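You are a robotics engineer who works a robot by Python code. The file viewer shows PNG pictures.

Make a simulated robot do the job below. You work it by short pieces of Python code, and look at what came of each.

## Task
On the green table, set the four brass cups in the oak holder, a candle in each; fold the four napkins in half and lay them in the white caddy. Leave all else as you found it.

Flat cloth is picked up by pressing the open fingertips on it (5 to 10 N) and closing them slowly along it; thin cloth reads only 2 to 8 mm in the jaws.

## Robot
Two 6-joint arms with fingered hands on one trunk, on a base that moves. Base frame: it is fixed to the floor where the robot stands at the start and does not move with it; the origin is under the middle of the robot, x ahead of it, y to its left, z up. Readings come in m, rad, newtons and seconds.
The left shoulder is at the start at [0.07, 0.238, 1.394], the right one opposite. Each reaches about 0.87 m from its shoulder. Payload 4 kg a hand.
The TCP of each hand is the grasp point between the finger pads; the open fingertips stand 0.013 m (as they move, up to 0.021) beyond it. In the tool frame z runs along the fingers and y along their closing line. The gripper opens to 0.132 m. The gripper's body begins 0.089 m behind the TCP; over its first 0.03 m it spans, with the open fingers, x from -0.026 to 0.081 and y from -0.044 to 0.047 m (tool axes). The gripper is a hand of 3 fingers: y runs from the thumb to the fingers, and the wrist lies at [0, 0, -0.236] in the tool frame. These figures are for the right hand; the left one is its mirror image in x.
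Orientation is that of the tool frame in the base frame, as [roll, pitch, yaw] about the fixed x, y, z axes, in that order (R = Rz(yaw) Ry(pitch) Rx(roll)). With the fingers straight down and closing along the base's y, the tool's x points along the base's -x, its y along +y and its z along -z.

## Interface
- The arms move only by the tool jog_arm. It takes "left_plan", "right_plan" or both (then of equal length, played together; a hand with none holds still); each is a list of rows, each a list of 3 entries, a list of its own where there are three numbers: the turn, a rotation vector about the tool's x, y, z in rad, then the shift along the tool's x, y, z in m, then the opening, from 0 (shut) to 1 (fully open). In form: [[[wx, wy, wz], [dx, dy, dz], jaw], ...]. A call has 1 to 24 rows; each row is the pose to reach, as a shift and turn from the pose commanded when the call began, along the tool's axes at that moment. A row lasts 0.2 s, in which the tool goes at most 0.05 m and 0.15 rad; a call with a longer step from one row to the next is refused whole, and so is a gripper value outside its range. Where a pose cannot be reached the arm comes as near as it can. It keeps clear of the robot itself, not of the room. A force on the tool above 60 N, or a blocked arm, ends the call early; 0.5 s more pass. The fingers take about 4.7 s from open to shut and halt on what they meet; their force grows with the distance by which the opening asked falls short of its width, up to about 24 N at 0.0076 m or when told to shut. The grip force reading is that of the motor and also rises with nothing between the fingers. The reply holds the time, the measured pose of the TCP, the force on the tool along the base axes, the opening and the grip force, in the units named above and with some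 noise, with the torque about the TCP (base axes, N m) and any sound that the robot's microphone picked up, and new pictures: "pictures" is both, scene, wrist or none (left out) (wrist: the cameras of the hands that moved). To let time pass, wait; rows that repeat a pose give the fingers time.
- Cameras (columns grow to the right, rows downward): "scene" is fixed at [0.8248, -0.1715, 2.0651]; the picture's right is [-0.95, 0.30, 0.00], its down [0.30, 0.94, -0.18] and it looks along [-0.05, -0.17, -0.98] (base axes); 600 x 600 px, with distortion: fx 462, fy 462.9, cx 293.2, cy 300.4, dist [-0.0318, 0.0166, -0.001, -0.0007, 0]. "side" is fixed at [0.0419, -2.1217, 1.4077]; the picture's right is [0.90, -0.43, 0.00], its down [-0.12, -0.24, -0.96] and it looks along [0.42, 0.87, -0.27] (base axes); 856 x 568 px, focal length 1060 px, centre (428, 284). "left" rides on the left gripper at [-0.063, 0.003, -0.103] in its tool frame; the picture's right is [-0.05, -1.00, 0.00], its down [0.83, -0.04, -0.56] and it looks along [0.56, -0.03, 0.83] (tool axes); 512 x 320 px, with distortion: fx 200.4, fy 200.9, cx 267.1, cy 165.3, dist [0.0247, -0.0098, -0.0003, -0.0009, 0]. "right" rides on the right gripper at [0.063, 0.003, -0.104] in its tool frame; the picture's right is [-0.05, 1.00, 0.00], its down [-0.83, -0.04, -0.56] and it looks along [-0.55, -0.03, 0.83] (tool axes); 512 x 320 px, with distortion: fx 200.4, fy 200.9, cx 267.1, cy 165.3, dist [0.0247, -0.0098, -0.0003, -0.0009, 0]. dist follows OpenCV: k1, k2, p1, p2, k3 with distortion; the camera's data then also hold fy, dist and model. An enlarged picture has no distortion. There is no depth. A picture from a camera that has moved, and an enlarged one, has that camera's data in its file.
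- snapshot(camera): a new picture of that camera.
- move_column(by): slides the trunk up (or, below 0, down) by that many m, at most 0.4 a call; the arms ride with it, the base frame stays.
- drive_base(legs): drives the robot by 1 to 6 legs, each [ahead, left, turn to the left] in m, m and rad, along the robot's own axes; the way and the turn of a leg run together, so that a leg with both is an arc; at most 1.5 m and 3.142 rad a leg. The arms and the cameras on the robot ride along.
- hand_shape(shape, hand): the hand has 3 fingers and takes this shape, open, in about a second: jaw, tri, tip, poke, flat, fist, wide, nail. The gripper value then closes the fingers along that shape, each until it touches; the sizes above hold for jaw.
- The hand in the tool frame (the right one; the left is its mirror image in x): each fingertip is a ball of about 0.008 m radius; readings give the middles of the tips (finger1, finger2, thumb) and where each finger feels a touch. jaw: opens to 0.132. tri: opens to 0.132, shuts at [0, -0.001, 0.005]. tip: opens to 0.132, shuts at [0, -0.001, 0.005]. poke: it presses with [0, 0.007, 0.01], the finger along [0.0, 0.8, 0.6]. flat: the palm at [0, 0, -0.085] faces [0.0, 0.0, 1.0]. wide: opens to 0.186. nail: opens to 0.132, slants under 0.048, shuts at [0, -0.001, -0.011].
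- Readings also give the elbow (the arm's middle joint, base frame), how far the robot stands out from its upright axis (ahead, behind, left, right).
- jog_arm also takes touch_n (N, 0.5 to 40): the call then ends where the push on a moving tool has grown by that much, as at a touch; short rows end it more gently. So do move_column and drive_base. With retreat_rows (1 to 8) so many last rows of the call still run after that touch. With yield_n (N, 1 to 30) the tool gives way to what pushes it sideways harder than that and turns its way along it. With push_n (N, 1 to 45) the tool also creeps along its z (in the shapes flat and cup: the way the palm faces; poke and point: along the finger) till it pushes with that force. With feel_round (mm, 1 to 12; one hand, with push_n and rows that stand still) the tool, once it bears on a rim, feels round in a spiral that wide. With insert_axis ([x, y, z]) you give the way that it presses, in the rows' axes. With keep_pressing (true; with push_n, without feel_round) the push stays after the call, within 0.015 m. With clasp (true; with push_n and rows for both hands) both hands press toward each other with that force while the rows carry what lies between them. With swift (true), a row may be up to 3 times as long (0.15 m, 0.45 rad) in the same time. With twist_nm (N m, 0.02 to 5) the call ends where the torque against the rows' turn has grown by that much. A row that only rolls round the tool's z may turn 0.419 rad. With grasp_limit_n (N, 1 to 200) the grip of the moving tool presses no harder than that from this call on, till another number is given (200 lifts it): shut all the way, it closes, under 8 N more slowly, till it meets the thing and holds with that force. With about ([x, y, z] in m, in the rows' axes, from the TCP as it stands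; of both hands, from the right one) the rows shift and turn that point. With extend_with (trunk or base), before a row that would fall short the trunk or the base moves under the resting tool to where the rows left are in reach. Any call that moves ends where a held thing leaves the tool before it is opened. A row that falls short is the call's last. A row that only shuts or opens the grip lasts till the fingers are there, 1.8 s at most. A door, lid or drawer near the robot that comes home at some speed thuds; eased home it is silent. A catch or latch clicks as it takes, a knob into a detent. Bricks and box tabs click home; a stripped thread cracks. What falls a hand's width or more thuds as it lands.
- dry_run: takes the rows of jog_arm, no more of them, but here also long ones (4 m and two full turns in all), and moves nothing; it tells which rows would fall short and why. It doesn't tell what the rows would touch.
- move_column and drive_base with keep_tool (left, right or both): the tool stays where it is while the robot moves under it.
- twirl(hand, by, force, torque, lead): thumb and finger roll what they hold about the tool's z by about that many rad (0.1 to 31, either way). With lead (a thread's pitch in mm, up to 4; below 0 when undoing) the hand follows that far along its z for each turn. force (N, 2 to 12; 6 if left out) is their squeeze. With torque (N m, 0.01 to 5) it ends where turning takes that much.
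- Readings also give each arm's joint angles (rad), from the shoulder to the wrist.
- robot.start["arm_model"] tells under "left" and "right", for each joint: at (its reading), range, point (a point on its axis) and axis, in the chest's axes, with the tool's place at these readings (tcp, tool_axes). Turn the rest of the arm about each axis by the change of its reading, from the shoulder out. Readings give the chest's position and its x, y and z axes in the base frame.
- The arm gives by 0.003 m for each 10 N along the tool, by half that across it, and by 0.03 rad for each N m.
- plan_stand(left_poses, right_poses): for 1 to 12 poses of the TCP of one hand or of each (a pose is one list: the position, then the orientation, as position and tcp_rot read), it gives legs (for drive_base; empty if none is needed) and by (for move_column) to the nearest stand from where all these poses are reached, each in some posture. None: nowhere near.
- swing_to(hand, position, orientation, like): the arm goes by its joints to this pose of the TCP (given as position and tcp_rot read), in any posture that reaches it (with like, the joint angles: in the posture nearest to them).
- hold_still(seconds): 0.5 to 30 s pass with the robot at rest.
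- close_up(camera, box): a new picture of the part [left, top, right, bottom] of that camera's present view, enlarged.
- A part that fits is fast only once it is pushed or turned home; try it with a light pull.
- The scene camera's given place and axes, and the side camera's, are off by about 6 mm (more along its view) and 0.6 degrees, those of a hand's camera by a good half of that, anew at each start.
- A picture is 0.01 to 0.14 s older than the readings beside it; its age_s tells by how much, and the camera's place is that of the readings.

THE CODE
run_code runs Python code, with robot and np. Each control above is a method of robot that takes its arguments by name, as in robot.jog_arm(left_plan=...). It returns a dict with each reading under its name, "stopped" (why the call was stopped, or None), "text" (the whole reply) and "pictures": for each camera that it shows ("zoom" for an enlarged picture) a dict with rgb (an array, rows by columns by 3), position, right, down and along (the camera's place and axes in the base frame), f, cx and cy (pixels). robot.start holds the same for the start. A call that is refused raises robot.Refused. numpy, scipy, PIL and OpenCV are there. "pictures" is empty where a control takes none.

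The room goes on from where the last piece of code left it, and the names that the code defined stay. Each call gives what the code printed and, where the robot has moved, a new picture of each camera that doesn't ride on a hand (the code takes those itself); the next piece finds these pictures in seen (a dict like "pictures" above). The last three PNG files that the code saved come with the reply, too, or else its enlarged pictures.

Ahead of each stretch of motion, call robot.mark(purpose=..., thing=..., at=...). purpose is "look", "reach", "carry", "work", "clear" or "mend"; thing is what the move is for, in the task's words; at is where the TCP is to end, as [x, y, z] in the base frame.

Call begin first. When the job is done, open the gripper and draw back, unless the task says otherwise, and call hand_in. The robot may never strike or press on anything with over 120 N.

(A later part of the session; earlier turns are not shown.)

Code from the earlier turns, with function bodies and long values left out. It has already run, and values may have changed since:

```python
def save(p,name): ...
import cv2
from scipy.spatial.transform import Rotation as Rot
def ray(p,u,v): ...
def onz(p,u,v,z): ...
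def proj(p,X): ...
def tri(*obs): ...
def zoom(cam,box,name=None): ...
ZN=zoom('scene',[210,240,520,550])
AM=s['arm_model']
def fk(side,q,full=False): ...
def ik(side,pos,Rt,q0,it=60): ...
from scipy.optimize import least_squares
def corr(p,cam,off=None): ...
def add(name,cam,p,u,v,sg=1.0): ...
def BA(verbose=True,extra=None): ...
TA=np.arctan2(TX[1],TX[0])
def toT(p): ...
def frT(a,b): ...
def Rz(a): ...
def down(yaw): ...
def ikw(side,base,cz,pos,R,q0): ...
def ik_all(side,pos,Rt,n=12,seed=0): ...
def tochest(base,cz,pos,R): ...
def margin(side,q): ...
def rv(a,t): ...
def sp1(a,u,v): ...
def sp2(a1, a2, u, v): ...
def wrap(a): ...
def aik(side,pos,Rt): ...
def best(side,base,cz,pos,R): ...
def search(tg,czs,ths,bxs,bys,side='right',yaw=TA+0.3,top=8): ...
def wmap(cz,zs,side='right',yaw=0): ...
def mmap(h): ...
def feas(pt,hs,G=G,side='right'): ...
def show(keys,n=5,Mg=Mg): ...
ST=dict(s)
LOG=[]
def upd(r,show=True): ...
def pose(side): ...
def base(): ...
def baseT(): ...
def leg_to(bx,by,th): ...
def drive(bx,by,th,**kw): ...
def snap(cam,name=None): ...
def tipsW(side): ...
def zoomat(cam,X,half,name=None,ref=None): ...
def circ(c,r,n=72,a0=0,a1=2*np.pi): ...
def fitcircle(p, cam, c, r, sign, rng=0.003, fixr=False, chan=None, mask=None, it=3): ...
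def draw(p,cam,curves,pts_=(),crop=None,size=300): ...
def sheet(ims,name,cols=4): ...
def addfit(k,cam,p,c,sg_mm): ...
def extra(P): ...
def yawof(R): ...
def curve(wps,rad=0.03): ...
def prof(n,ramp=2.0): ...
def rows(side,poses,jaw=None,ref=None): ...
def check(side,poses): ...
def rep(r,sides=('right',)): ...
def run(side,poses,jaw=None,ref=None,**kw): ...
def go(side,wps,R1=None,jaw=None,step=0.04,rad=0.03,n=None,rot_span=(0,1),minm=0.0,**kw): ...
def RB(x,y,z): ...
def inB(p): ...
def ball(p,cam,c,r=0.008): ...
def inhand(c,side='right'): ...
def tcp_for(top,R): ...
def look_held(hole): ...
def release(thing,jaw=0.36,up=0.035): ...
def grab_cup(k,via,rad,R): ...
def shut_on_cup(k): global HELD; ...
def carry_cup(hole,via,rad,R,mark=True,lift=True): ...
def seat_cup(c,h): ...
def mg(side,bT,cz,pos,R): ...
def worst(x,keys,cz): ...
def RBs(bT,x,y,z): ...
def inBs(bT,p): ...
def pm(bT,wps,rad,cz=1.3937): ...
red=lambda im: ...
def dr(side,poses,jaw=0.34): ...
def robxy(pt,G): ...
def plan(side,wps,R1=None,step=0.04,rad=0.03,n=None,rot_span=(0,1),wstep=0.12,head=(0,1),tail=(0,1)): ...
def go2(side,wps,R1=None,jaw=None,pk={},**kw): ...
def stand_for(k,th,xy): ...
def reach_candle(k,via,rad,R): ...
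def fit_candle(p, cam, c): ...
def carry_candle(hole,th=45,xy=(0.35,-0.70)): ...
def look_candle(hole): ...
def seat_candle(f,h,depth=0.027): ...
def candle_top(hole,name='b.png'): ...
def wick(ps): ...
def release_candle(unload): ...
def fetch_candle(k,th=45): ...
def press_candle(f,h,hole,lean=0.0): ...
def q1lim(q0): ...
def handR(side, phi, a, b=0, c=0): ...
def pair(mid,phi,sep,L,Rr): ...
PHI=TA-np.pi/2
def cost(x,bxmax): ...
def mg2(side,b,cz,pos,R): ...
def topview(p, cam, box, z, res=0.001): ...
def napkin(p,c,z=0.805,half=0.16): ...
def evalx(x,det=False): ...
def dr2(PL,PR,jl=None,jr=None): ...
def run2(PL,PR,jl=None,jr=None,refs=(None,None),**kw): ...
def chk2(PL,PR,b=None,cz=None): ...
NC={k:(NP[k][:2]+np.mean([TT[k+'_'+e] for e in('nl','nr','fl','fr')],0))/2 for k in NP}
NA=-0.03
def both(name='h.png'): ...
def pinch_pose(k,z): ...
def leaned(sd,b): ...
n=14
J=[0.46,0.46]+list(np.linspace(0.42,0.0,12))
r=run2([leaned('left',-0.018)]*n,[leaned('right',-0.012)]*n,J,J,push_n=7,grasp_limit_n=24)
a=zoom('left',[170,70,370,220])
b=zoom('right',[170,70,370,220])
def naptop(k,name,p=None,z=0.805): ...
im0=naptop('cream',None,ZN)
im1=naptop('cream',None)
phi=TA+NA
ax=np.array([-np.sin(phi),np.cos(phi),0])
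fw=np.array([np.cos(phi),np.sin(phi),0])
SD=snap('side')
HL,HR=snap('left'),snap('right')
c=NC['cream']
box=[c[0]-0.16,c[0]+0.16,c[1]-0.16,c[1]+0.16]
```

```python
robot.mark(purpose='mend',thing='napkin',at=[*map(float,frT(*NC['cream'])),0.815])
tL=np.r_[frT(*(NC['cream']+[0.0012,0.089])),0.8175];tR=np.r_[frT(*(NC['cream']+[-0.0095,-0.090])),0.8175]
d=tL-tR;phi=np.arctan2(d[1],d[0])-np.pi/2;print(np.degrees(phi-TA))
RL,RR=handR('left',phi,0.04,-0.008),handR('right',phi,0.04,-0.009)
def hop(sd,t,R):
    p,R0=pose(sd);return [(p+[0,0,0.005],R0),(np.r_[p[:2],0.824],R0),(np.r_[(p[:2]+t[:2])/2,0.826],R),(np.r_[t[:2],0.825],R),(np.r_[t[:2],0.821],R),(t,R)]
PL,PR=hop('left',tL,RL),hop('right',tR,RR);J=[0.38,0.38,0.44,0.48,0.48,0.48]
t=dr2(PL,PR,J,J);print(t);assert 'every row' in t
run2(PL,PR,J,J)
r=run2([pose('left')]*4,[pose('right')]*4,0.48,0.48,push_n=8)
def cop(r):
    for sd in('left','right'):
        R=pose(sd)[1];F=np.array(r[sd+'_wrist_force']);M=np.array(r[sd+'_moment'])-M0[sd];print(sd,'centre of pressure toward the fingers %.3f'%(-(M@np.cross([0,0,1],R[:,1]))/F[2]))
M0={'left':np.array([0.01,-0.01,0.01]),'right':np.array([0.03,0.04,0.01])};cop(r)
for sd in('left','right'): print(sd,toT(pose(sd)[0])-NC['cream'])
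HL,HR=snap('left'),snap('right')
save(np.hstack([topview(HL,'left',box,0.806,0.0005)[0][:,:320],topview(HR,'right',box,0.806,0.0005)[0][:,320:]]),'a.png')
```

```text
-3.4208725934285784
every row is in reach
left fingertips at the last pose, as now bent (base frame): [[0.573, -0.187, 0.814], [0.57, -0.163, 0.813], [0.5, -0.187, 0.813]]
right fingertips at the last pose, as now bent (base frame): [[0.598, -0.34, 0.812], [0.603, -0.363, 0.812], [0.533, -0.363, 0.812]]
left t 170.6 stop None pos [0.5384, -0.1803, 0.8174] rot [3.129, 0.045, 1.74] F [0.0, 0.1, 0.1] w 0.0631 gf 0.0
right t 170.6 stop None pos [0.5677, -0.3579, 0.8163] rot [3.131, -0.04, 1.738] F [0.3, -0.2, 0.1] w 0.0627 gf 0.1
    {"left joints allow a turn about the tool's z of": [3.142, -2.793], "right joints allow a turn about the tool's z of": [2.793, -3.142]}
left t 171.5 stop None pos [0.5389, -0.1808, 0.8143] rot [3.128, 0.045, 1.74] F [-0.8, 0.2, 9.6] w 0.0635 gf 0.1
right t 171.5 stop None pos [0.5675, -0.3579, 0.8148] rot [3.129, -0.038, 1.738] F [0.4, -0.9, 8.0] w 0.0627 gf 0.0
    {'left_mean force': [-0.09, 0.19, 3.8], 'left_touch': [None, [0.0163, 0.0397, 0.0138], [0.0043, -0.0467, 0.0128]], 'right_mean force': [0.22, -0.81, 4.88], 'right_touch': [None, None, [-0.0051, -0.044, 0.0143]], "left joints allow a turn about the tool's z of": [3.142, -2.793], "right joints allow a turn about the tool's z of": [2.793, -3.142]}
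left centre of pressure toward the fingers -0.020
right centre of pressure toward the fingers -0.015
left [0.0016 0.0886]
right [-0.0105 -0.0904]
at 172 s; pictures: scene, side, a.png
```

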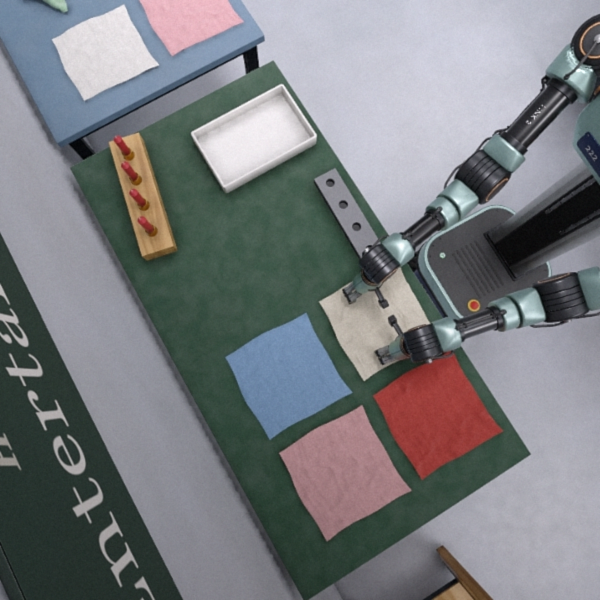

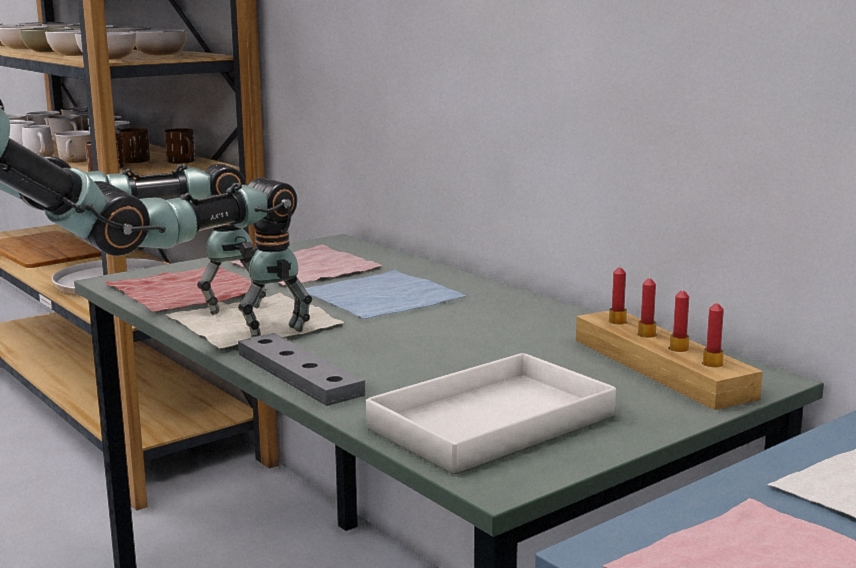

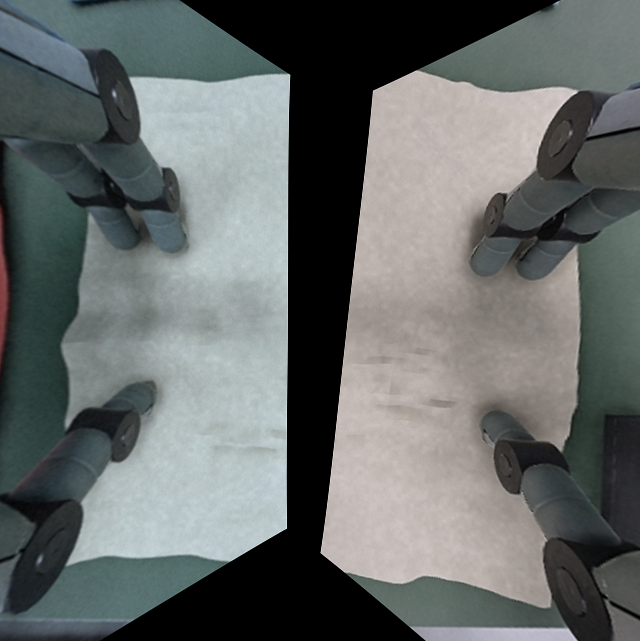

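```python
robot.mark(purpose='work',thing='napkin',at=[*map(float,frT(*NC['cream'])),0.815])
n=3
r=run2([leaned('left',0.006)]*n,[leaned('right',0.005)]*n,0.0,0.0,push_n=7,grasp_limit_n=24)
print(r['left_fingertips'],r['right_fingertips'])
HL,HR=both()
zoomat('side',np.r_[frT(*NC['cream']),0.83],70,'b.png')
save(np.hstack([im0,naptop('cream',None)]),'a.png')
```

```text
left t 172.6 stop None pos [0.5386, -0.1809, 0.8146] rot [3.131, 0.04, 1.742] F [-0.5, 0.0, 7.6] w 0.054 gf 0.1
right t 172.6 stop None pos [0.5688, -0.3576, 0.8154] rot [3.133, -0.04, 1.738] F [0.0, -1.2, 7.7] w 0.049 gf 0.2
    {'left_mean force': [-0.43, 0.11, 7.52], 'left_touch': [None, [0.0163, 0.0397, 0.0139], None], 'right_mean force': [0.49, -1.13, 7.31], "left joints allow a turn about the tool's z of": [3.142, -2.793], "right joints allow a turn about the tool's z of": [2.793, -3.142]}
[[-0.0114, 0.0267, 0.0052], [0.0117, 0.0386, 0.0051], [0.0002, -0.0378, 0.0032]] [[0.0119, 0.0264, 0.0057], [-0.0125, 0.0381, 0.0048], [-0.0001, -0.0346, 0.0043]]
at 173 s; pictures: scene, side, h.png, b.png, a.png
```

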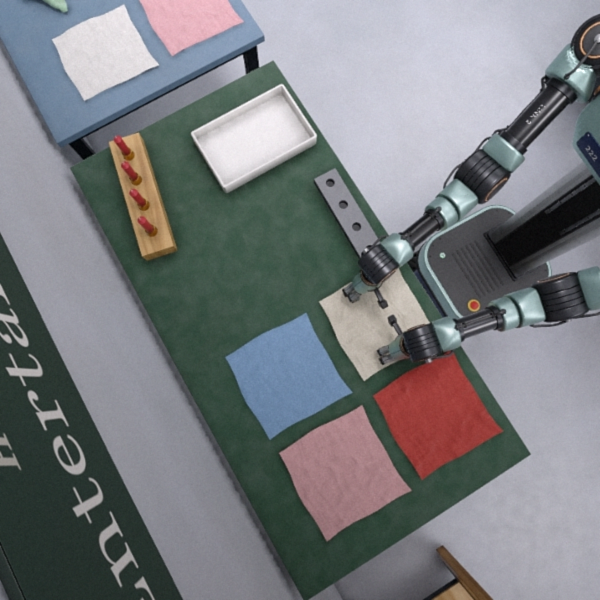

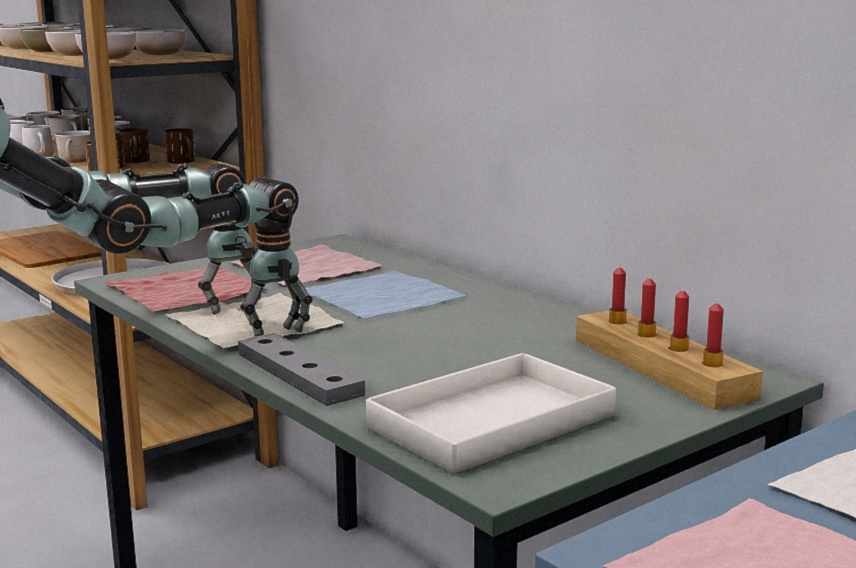

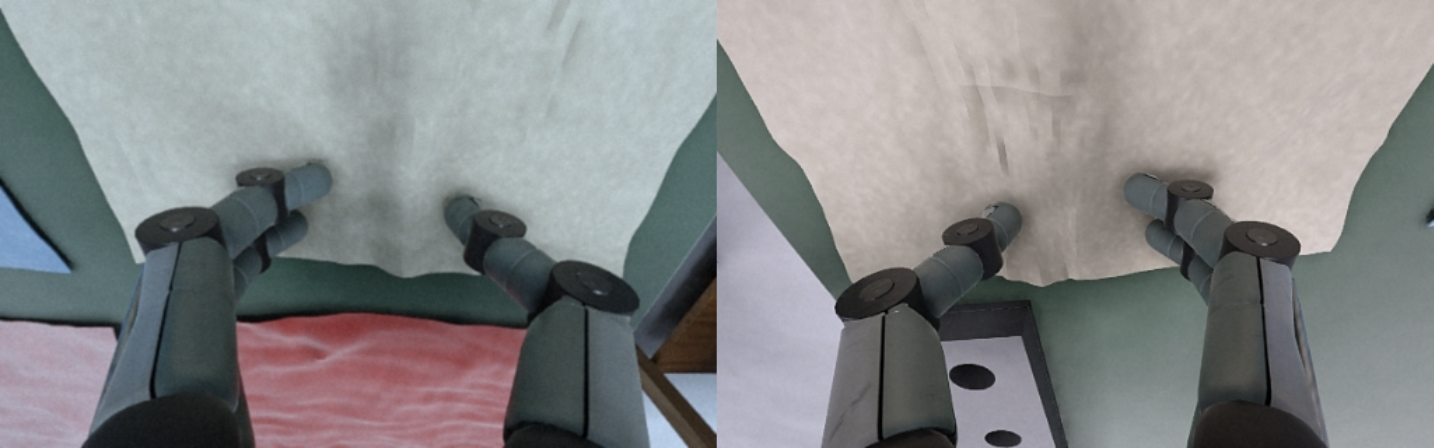

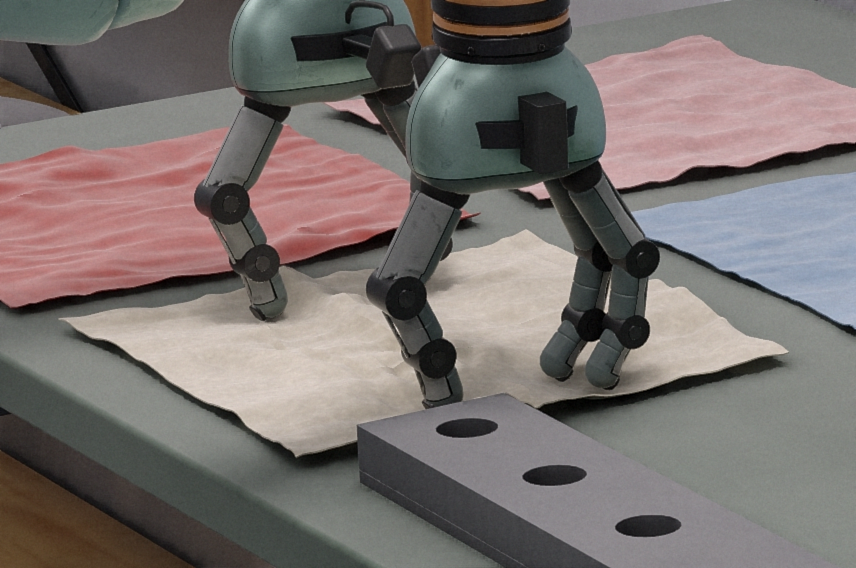

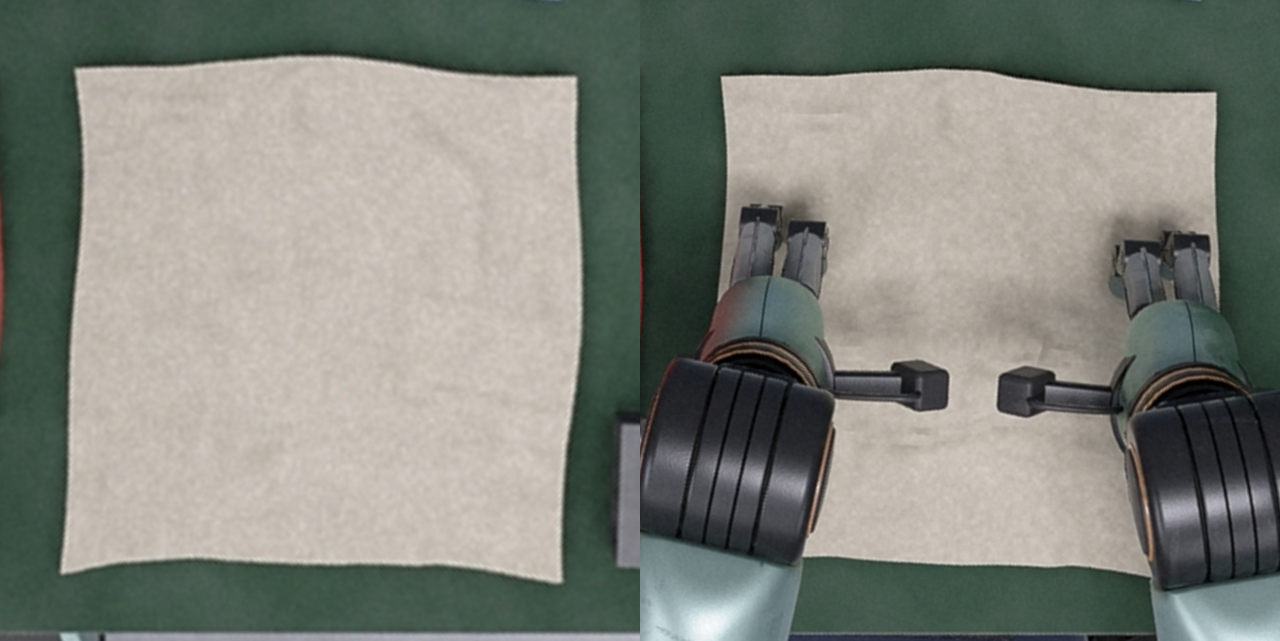

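```python
HL,HR=both()
zoomat('side',np.r_[frT(*NC['cream']),0.83],70,'b.png')
save(np.hstack([im0,naptop('cream',None)]),'a.png')
print(robot.dry_run(left_plan=[[[0,0,0],[0,0,0],0]],right_plan=[[[0,0,0],[0,0,0],0]])['text'])
```

```text
every row is in reach
left fingertips at the last pose, as now bent (base frame): [[0.568, -0.188, 0.806], [0.575, -0.163, 0.805], [0.502, -0.187, 0.806]]
right fingertips at the last pose, as now bent (base frame): [[0.592, -0.34, 0.805], [0.607, -0.362, 0.805], [0.533, -0.363, 0.805]]
at 173 s; pictures: scene, side, h.png, b.png, a.png
```

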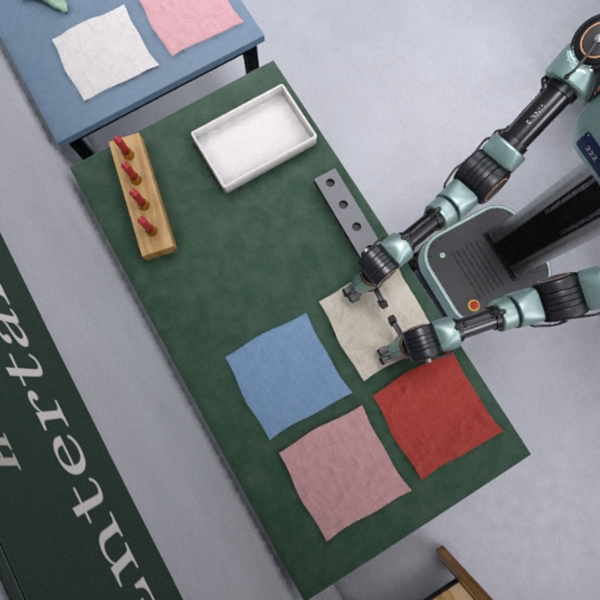

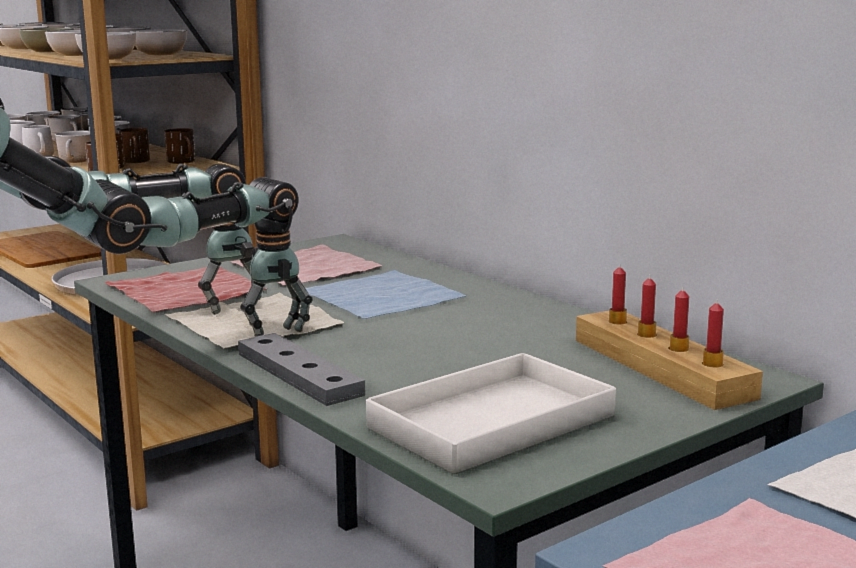

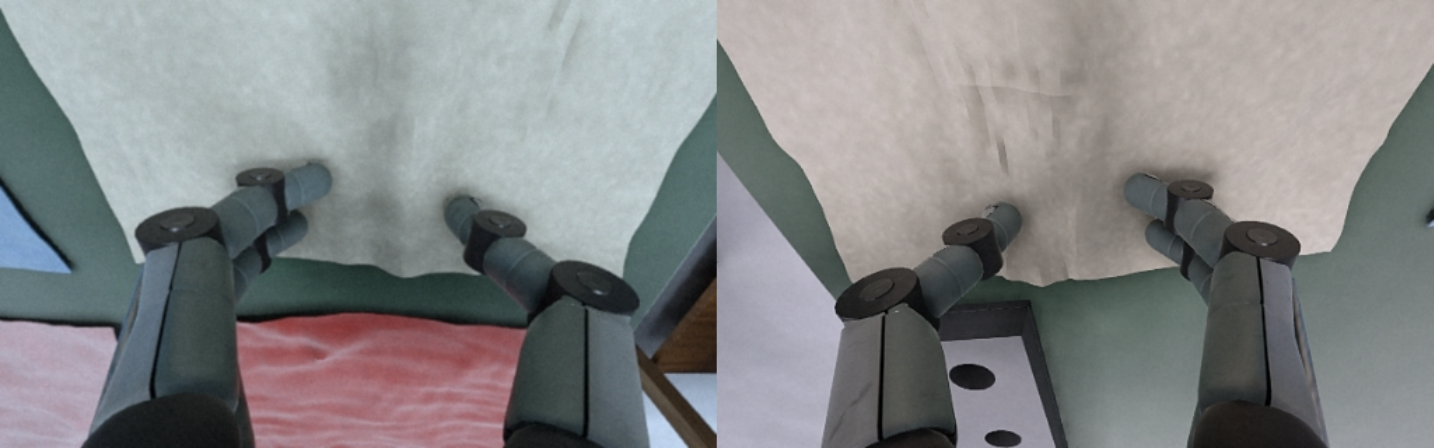

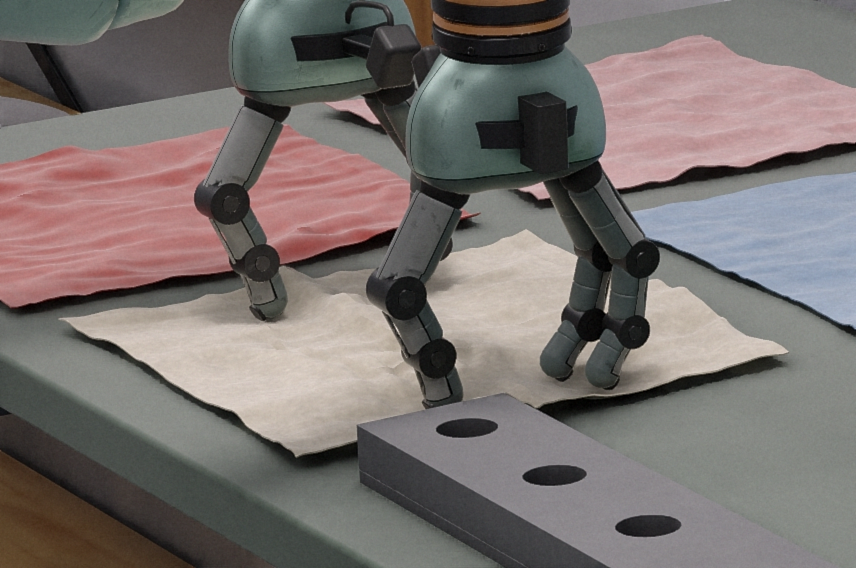

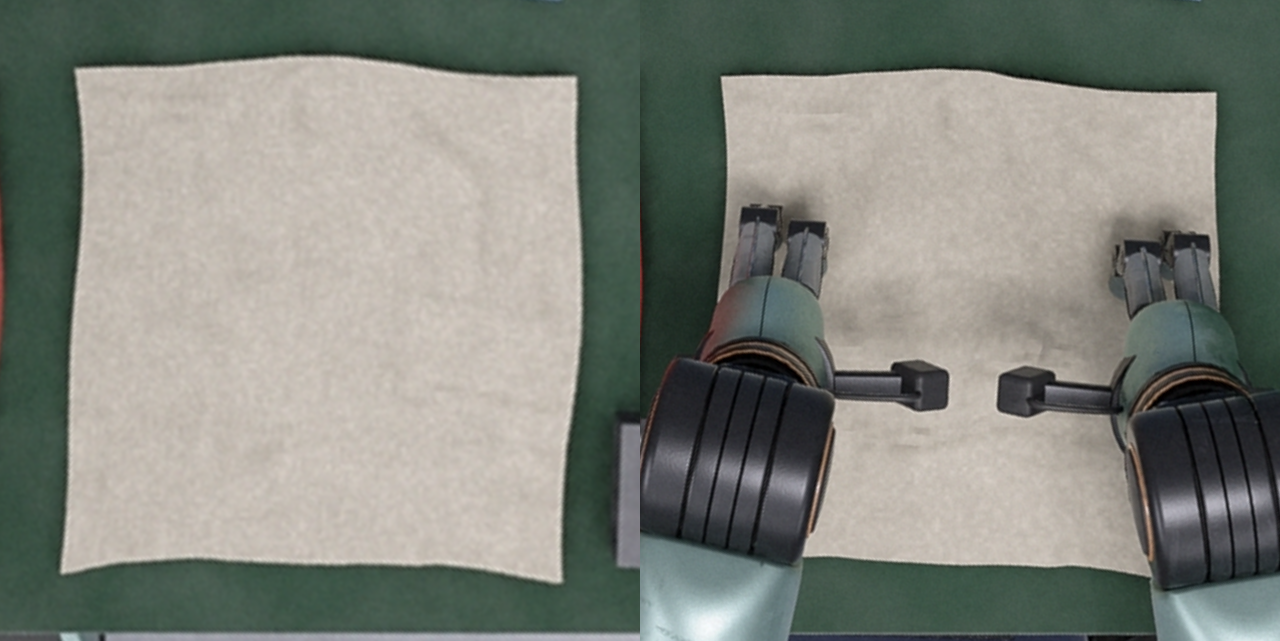

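```python
n=12
r=run2([pose('left')]*n,[pose('right')]*n,0.0,0.0,push_n=5.5)
print(r['left_fingertips'],r['right_fingertips'])
HL,HR=both()
zoomat('side',np.r_[frT(*NC['cream']),0.83],70,'b.png')
save(np.hstack([im0,naptop('cream',None)]),'a.png')
```

```text
left t 175.5 stop None pos [0.5377, -0.1818, 0.8118] rot [3.138, 0.042, 1.742] F [-1.5, -2.4, 4.0] w 0.0133 gf 23.9
right t 175.5 stop None pos [0.5672, -0.3576, 0.814] rot [3.138, -0.044, 1.738] F [-0.7, 0.1, 6.2] w 0.0106 gf 23.8
    {'left_mean force': [0.27, -1.01, 4.7], 'left_touch': [None, None, [0.0055, -0.0163, 0.011]], 'right_mean force': [0.01, -0.25, 5.42], "left joints allow a turn about the tool's z of": [3.142, -2.793], "right joints allow a turn about the tool's z of": [2.793, -3.142]}
[[-0.0117, -0.005, 0.0022], [0.0123, 0.0068, -0.0007], [-0.0007, -0.0144, 0.0006]] [[0.0119, -0.0085, 0.0014], [-0.0118, 0.0079, 0.0001], [0.0004, -0.0084, -0.0009]]
at 176 s; pictures: scene, side, h.png, b.png, a.png
```

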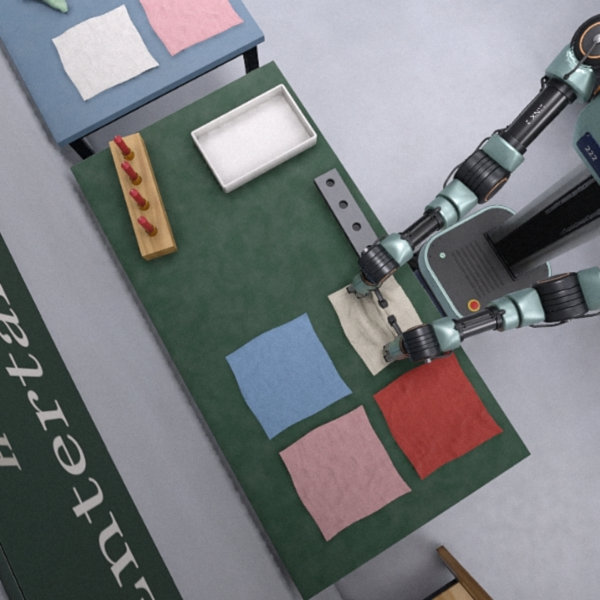

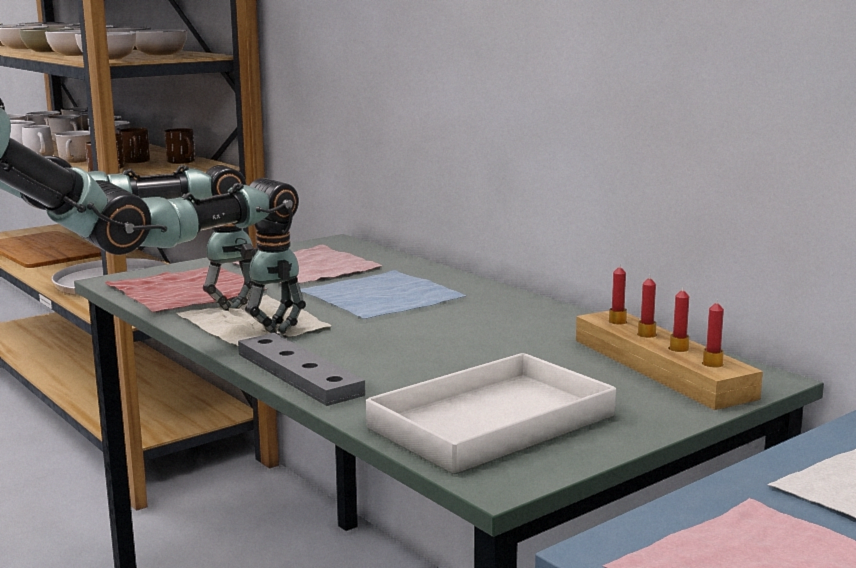

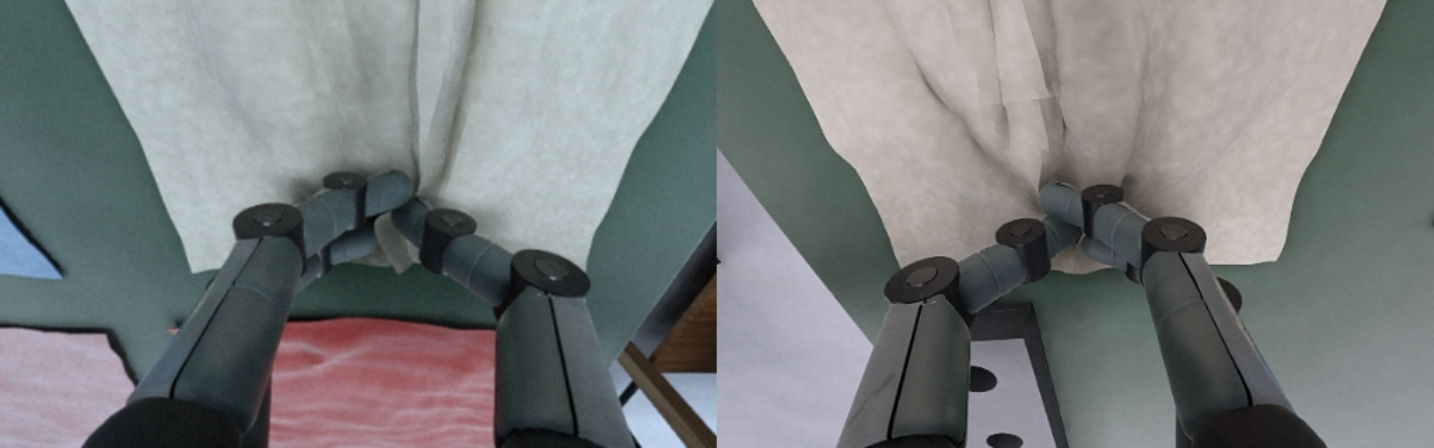

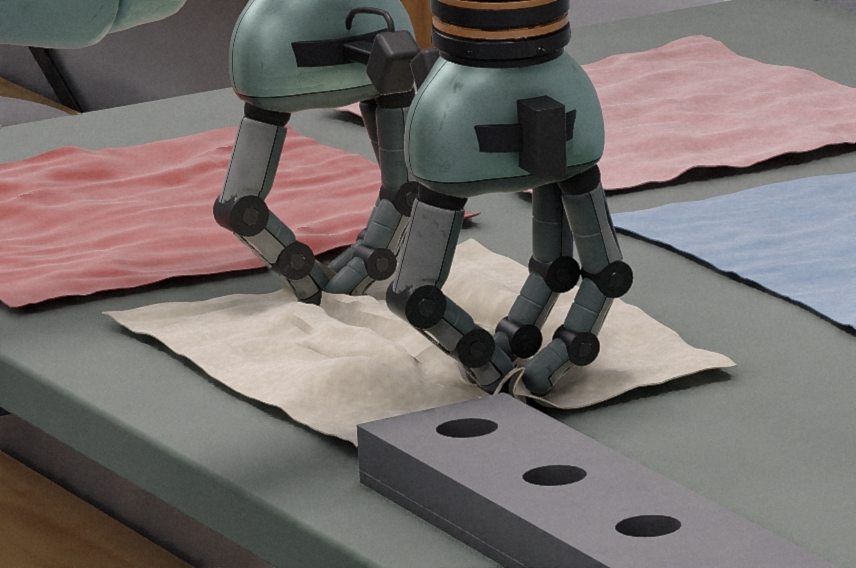

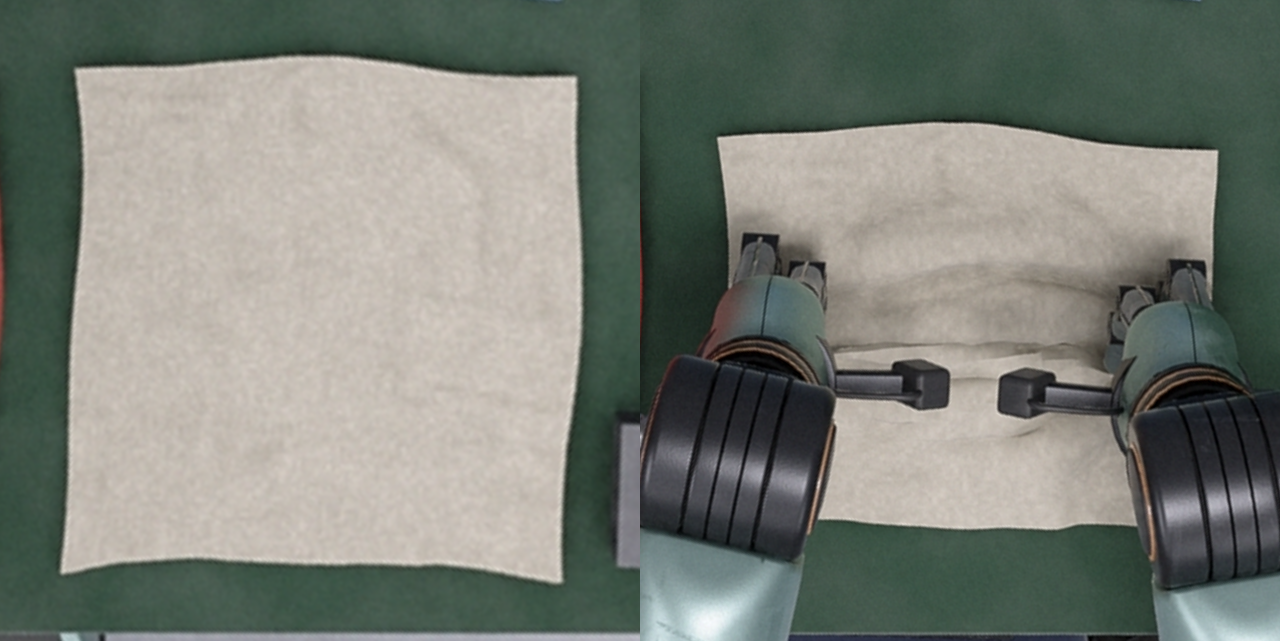

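```python
def lift_both(z,n=10):
    out=[]
    for sd in('left','right'):
        p,R=pose(sd);out.append([(np.r_[p[:2],p[2]+(z+0.003-p[2])*t],R) for t in prof(n,3)])
    return out
PL,PR=lift_both(0.95,11);chk2(PL,PR);t=dr2(PL,PR,0,0);print(t);assert 'every row' in t
r=run2(PL,PR,0.0,0.0)
print(r['left_fingertips'],r['right_fingertips'])
HL,HR=both()
zoomat('side',np.r_[frT(*NC['cream']),0.89],80,'b.png')
zoomat('scene',np.r_[frT(*NC['cream']),0.89],80,'a.png')
```

```text
left [0.11 0.1  0.1  0.09 0.08 0.08 0.08 0.08 0.08 0.08 0.07]
right [0.08 0.08 0.07 0.06 0.06 0.05 0.05 0.05 0.05 0.05 0.05]
every row is in reach
left fingertips at the last pose, as now bent (base frame): [[0.536, -0.194, 0.949], [0.543, -0.168, 0.951], [0.525, -0.183, 0.95]]
right fingertips at the last pose, as now bent (base frame): [[0.557, -0.346, 0.949], [0.577, -0.367, 0.949], [0.56, -0.358, 0.951]]
left t 178.1 stop None pos [0.538, -0.1809, 0.9506] rot [3.138, 0.042, 1.742] F [0.0, -0.8, -0.2] w 0.0103 gf 24.0
right t 178.1 stop None pos [0.5673, -0.3572, 0.9497] rot [3.14, -0.042, 1.738] F [-0.1, 0.6, -0.2] w 0.0065 gf 24.0
    {"left joints allow a turn about the tool's z of": [3.142, -2.793], "right joints allow a turn about the tool's z of": [2.793, -3.142]}
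[[-0.0128, -0.0054, 0.0026], [0.0122, 0.0052, -0.0006], [0.0006, -0.0122, 0.0015]] [[0.0115, -0.0069, 0.0012], [-0.0123, 0.0064, 0.001], [0.0, -0.0053, -0.0004]]
at 179 s; pictures: scene, side, h.png, b.png, a.png
```

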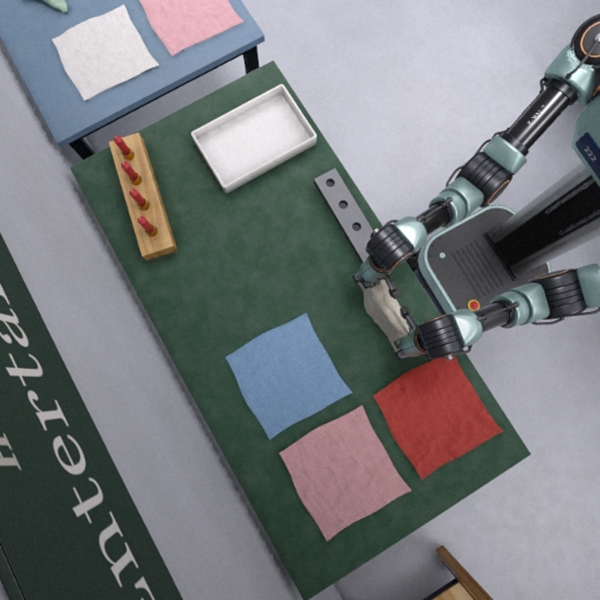

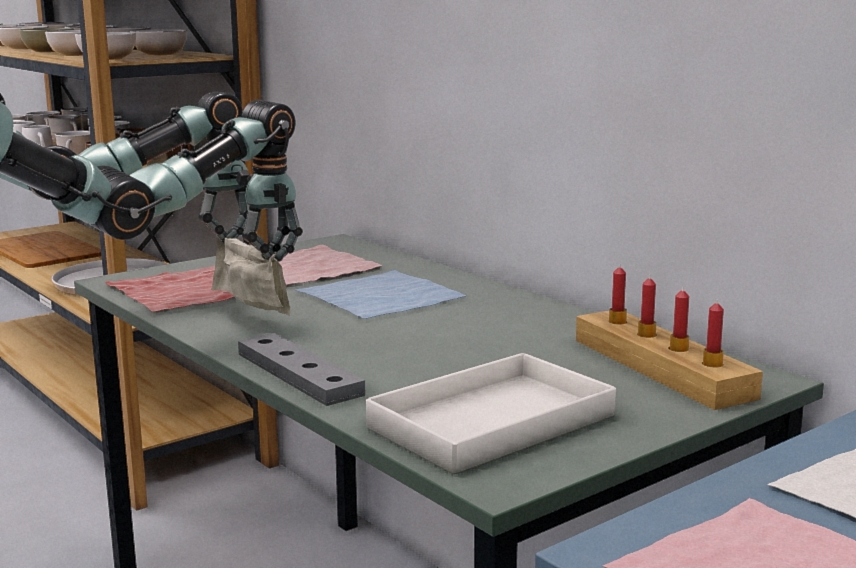

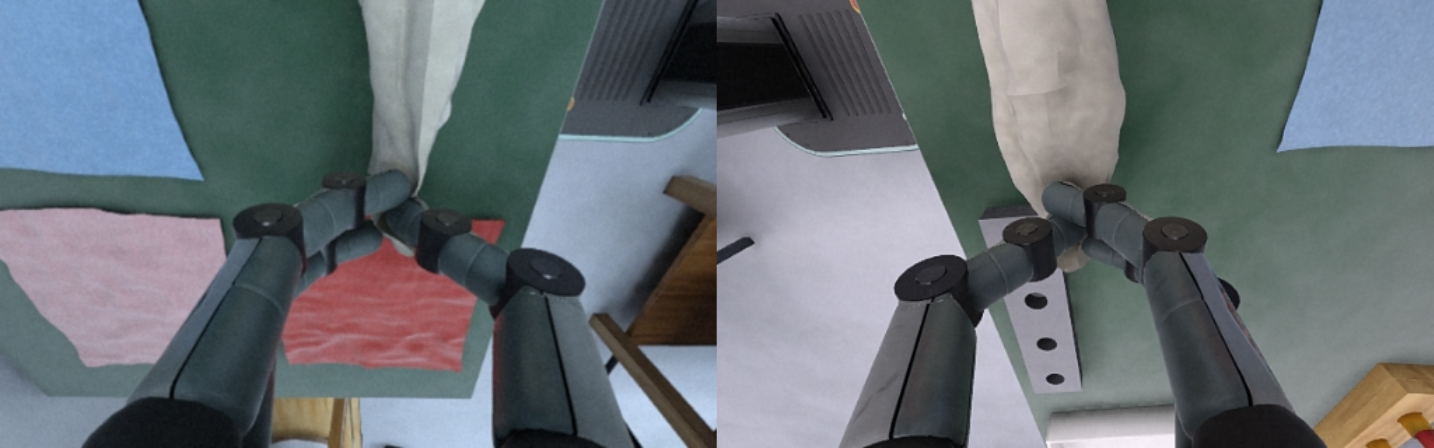

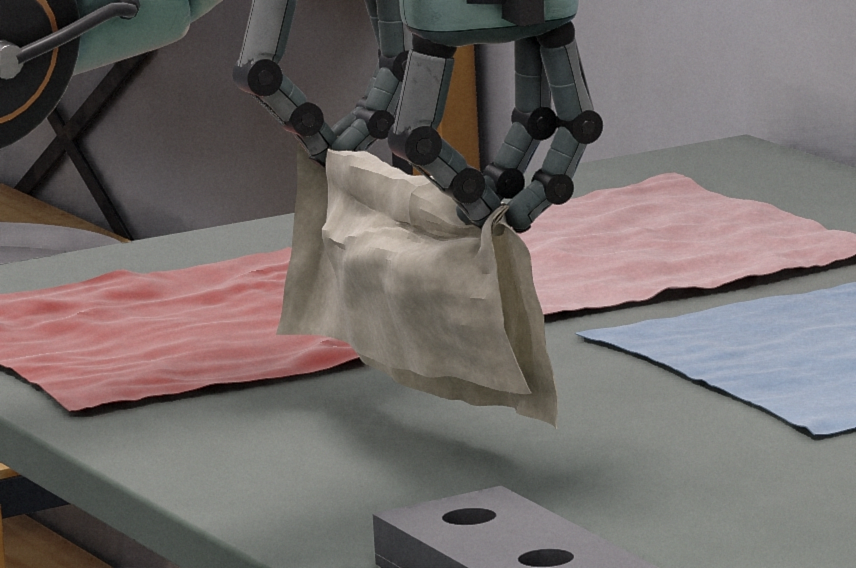

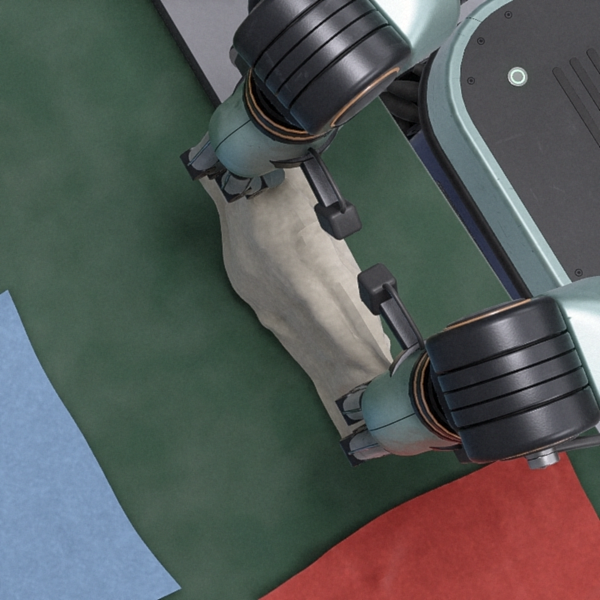

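```python
CZ=ST['chest position'][2];SEP=0.178;CTX=0.183
LAY=[(0.272,0.94),(0.245,0.90),(0.172,0.828),(0.165,0.89)]
def layposes(x,LAY=LAY):
    return [pair(np.r_[frT(CTX,ty),z],PHI,SEP,x[3+4*i:5+4*i],x[5+4*i:7+4*i]) for i,(ty,z) in enumerate(LAY)]
def laym(x):
    b=np.r_[frT(x[0],x[1]),TA+x[2]];return np.array([[mg2(sd,b,CZ,*P[sd])[0] for sd in P] for P in layposes(x)])
def res_(x):
    A=x[3:].reshape(-1,4);m=laym(x)
    return np.r_[(A*[0.5,0.5,0.5,0.5]).ravel(),1.0*np.diff(A,axis=0).ravel(),4*max(0,A[2,3]+0.0),4*max(0,A[3,3]),25*np.maximum(0,0.05-m).ravel(),10*np.maximum(0,0.2-A[:,0]-A[:,2])]
x0=np.r_[-0.18,0.74,-0.93,np.tile([0.05,-0.4,0.55,0.2],4)]
o=least_squares(res_,x0,bounds=(np.r_[-0.4,0.4,-1.5,np.tile([-.3,-.7,-.3,-.6],4)],np.r_[-0.165,0.9,0,np.tile([.9,.6,.9,.6],4)]),diff_step=1e-4,max_nfev=80)
XL=o.x;print(o.cost,XL[:2],np.degrees(XL[2]));print(np.degrees(XL[3:]).reshape(-1,4).round(0));print(laym(XL).round(2))
bL=np.r_[frT(XL[0],XL[1]),TA+XL[2]]
for P in layposes(XL): print([(Rz(-bL[2])@(P[sd][0]-np.r_[bL[:2],0])).round(3) for sd in P])
```

```text
0.19841095533920977 [-0.1778  0.7381] -53.052981328371715
[[  3. -13.  30.  12.]
 [  3. -16.  24.   8.]
 [  1. -24.  18.   1.]
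 [  1. -20.  16.   0.]]
[[0.05 0.04]
 [0.06 0.05]
 [0.05 0.17]
 [0.05 0.17]]
[array([0.643, 0.079, 0.94 ]), array([ 0.536, -0.063,  0.94 ])]
[array([0.664, 0.063, 0.9  ]), array([ 0.557, -0.079,  0.9  ])]
[array([0.723, 0.019, 0.828]), array([ 0.616, -0.123,  0.828])]
[array([0.728, 0.015, 0.89 ]), array([ 0.621, -0.127,  0.89 ])]
at 179 s; pictures: none, as the robot has not moved
```

```python
def state_now():
    (pl,Rl),(pr,Rr)=pose('left'),pose('right');d=pl-pr;phi=np.arctan2(d[1],d[0])-np.pi/2;out=[]
    for sd,R in (('left',Rl),('right',Rr)):
        a,b,c=Rot.from_matrix(Rz(-phi)@R@down(-np.pi/2).T).as_euler('XYZ');out+=[-a if sd=='left' else a,b,c]
    return np.r_[(pl+pr)/2,phi,np.linalg.norm(d[:2]),out]
def st2pose(s_): return pair(s_[:3],s_[3],s_[4],s_[5:8],s_[8:11])
def st_to_here(s_,b):  # the state s_ (world, with the base at b) as it lies with the base where it is now
    bn=base();t=s_.copy();t[:2]=bn[:2]+Rz(bn[2]-b[2])[:2,:2]@(s_[:2]-b[:2]);t[3]=s_[3]+bn[2]-b[2];return t
def stpath(keys,n,w=None,ramp=2):
    K=np.array(keys);K[:,3]=np.unwrap(K[:,3])
    seg=np.linalg.norm(np.diff(K[:,:3],axis=0),axis=1)+0.15*np.abs(np.diff(K[:,3]))+1e-3 if w is None else np.array(w,float)
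    u=np.r_[0,np.cumsum(seg)]/np.sum(seg)
    from scipy.interpolate import PchipInterpolator
    S_=PchipInterpolator(u,K)(prof(n,ramp));Ps=[st2pose(x) for x in S_]
    return [p['left'] for p in Ps],[p['right'] for p in Ps]
def laystate(i,ty=None,z=None):
    A=XL[3:].reshape(-1,4)[i];return np.r_[frT(CTX,LAY[i][0] if ty is None else ty),LAY[i][1] if z is None else z,PHI,SEP,A[0],A[1],0,A[2],A[3],0]
s0=state_now();print(s0);s1=st_to_here(laystate(0),bL);print(s1)
PL,PR=stpath([s0,s1],10);chk2(PL,PR);print(dr2(PL,PR,0,0))
```

```text
[ 0.5527 -0.2691  0.9502  0.1647  0.1787  0.042  -0.0039  0.0065  0.042
 -0.0015  0.0025]
[ 0.5065 -0.2734  0.94   -0.4538  0.178   0.0547 -0.2313  0.      0.5261
  0.212   0.    ]
left [0.08 0.07 0.07 0.06 0.05 0.05 0.05 0.05 0.05 0.05]
right [ 0.06  0.03 -0.   -0.03 -0.04 -0.04 -0.02  0.    0.03  0.04]
right hand would fall short: row 3, 4, 5, 6, 7, 8, 9, 10 (row 3: joint 5 at its end (1 is at the shoulder); short by 0.005 m and 0.035 rad; another posture of the arm reaches the last pose; with extend_with the robot looks for a place from which the rows are in reach)
left fingertips at the last pose, as now bent (base frame): [[0.537, -0.203, 0.937], [0.556, -0.185, 0.941], [0.535, -0.188, 0.936]]
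right fingertips at the last pose, as now bent (base frame): [[0.466, -0.34, 0.945], [0.47, -0.364, 0.932], [0.462, -0.351, 0.941]]
at 180 s; pictures: scene, side
```

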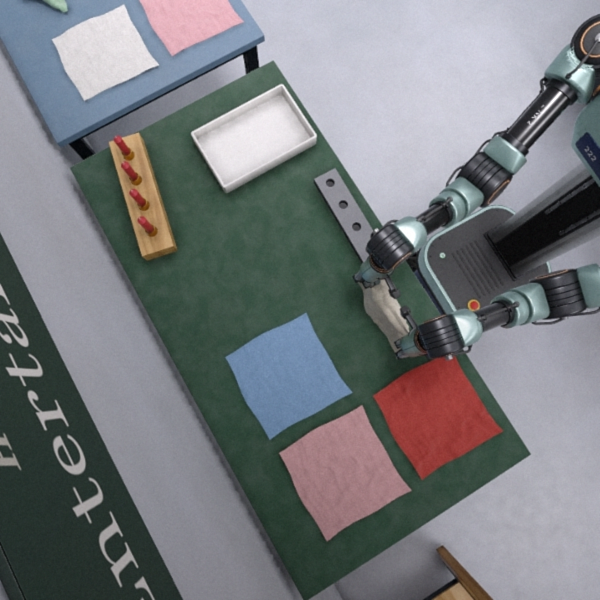

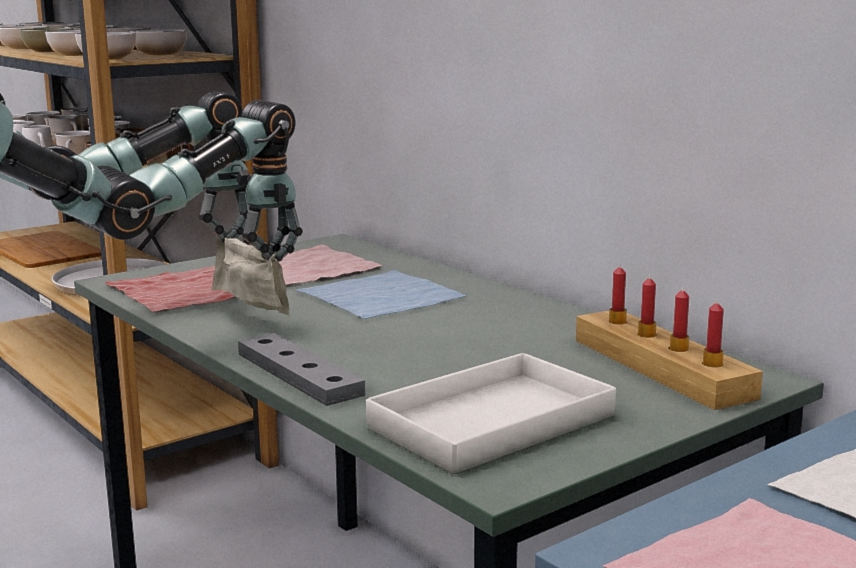

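```python
def mg2(side,b,cz,pos,R):
    p,Rc=tochest(b,cz,pos,R);S=np.array(AM[side]['point'][1]);W=p-0.236*Rc[:,2]-S;d=np.linalg.norm(W);ex=0
    if d>0.63: ex=(d-0.63)*6;p=p-W*(1-0.63/d)
    so=[q for q in aik(side,p,Rc) if q[5]<0 and q[3]>0 and abs(q[1])<1.5]
    if not so: return -1.5,None
    q=so[0];rg=np.array(AM[side]['range']);mm=np.minimum(q-rg[:,0],rg[:,1]-q)-0.04;mm[2]=9;mm[3]=min(mm[3],(q[3]-0.35)*0.5);mm[1]=1.5*(q[1]-q1lim(q[0]))
    return mm.min()-ex,q
LAY[:]=[(0.268,0.935),(0.243,0.90),(0.172,0.828),(0.165,0.89)]
o=least_squares(res_,XL,bounds=(np.r_[-0.4,0.4,-1.5,np.tile([-.3,-.7,-.3,-.6],4)],np.r_[-0.165,0.9,0,np.tile([.9,.6,.9,.6],4)]),diff_step=1e-4,max_nfev=80)
XL=o.x;print(o.cost,XL[:2],np.degrees(XL[2]));print(np.degrees(XL[3:]).reshape(-1,4).round(0));print(laym(XL).round(2))
bL=np.r_[frT(XL[0],XL[1]),TA+XL[2]]
def turn_plan(n=10):
    s0=state_now();s1=st_to_here(laystate(0),bL);b=base();fw=np.array([np.cos(b[2]),np.sin(b[2])]);lf=np.array([-fw[1],fw[0]])
    def mk(x):
        m=(s0+s1)/2;m[:2]+=x[0]*fw+x[1]*lf;m[2]=min(m[2],0.938);m[[5,6,8,9]]+=x[2:6];return stpath([s0,m,s1],n,w=[1,1])
    def f(x):
        PL,PR=mk(x);m=np.array([mg2('left',b,CZ,*p)[0] for p in PL]+[mg2('right',b,CZ,*p)[0] for p in PR])
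        return np.r_[x*[4,4,1,1,1,1],20*np.maximum(0,0.04-m)]
    x=least_squares(f,np.array([0.02,0,0,-0.03,0.0,0.03]),diff_step=1e-3,max_nfev=20).x;print(x);return mk(x)
PL,PR=turn_plan();chk2(PL,PR);print(dr2(PL,PR,0,0))
```

```text
0.20296725056827533 [-0.1816  0.738 ] -53.13925736728785
[[  3. -13.  31.  11.]
 [  3. -16.  24.   9.]
 [  0. -25.  18.   1.]
 [  1. -21.  16.   0.]]
[[0.07 0.04]
 [0.07 0.05]
 [0.05 0.16]
 [0.05 0.17]]
[ 0.0237  0.0313  0.     -0.0244  0.0375  0.    ]
left [0.05 0.08 0.11 0.14 0.17 0.19 0.17 0.13 0.09 0.07]
right [0.04 0.04 0.04 0.05 0.05 0.05 0.04 0.04 0.04 0.04]
every row is in reach
left fingertips at the last pose, as now bent (base frame): [[0.542, -0.2, 0.932], [0.561, -0.182, 0.936], [0.54, -0.186, 0.931]]
right fingertips at the last pose, as now bent (base frame): [[0.471, -0.338, 0.94], [0.475, -0.361, 0.926], [0.467, -0.348, 0.936]]
at 180 s; pictures: scene, side
```

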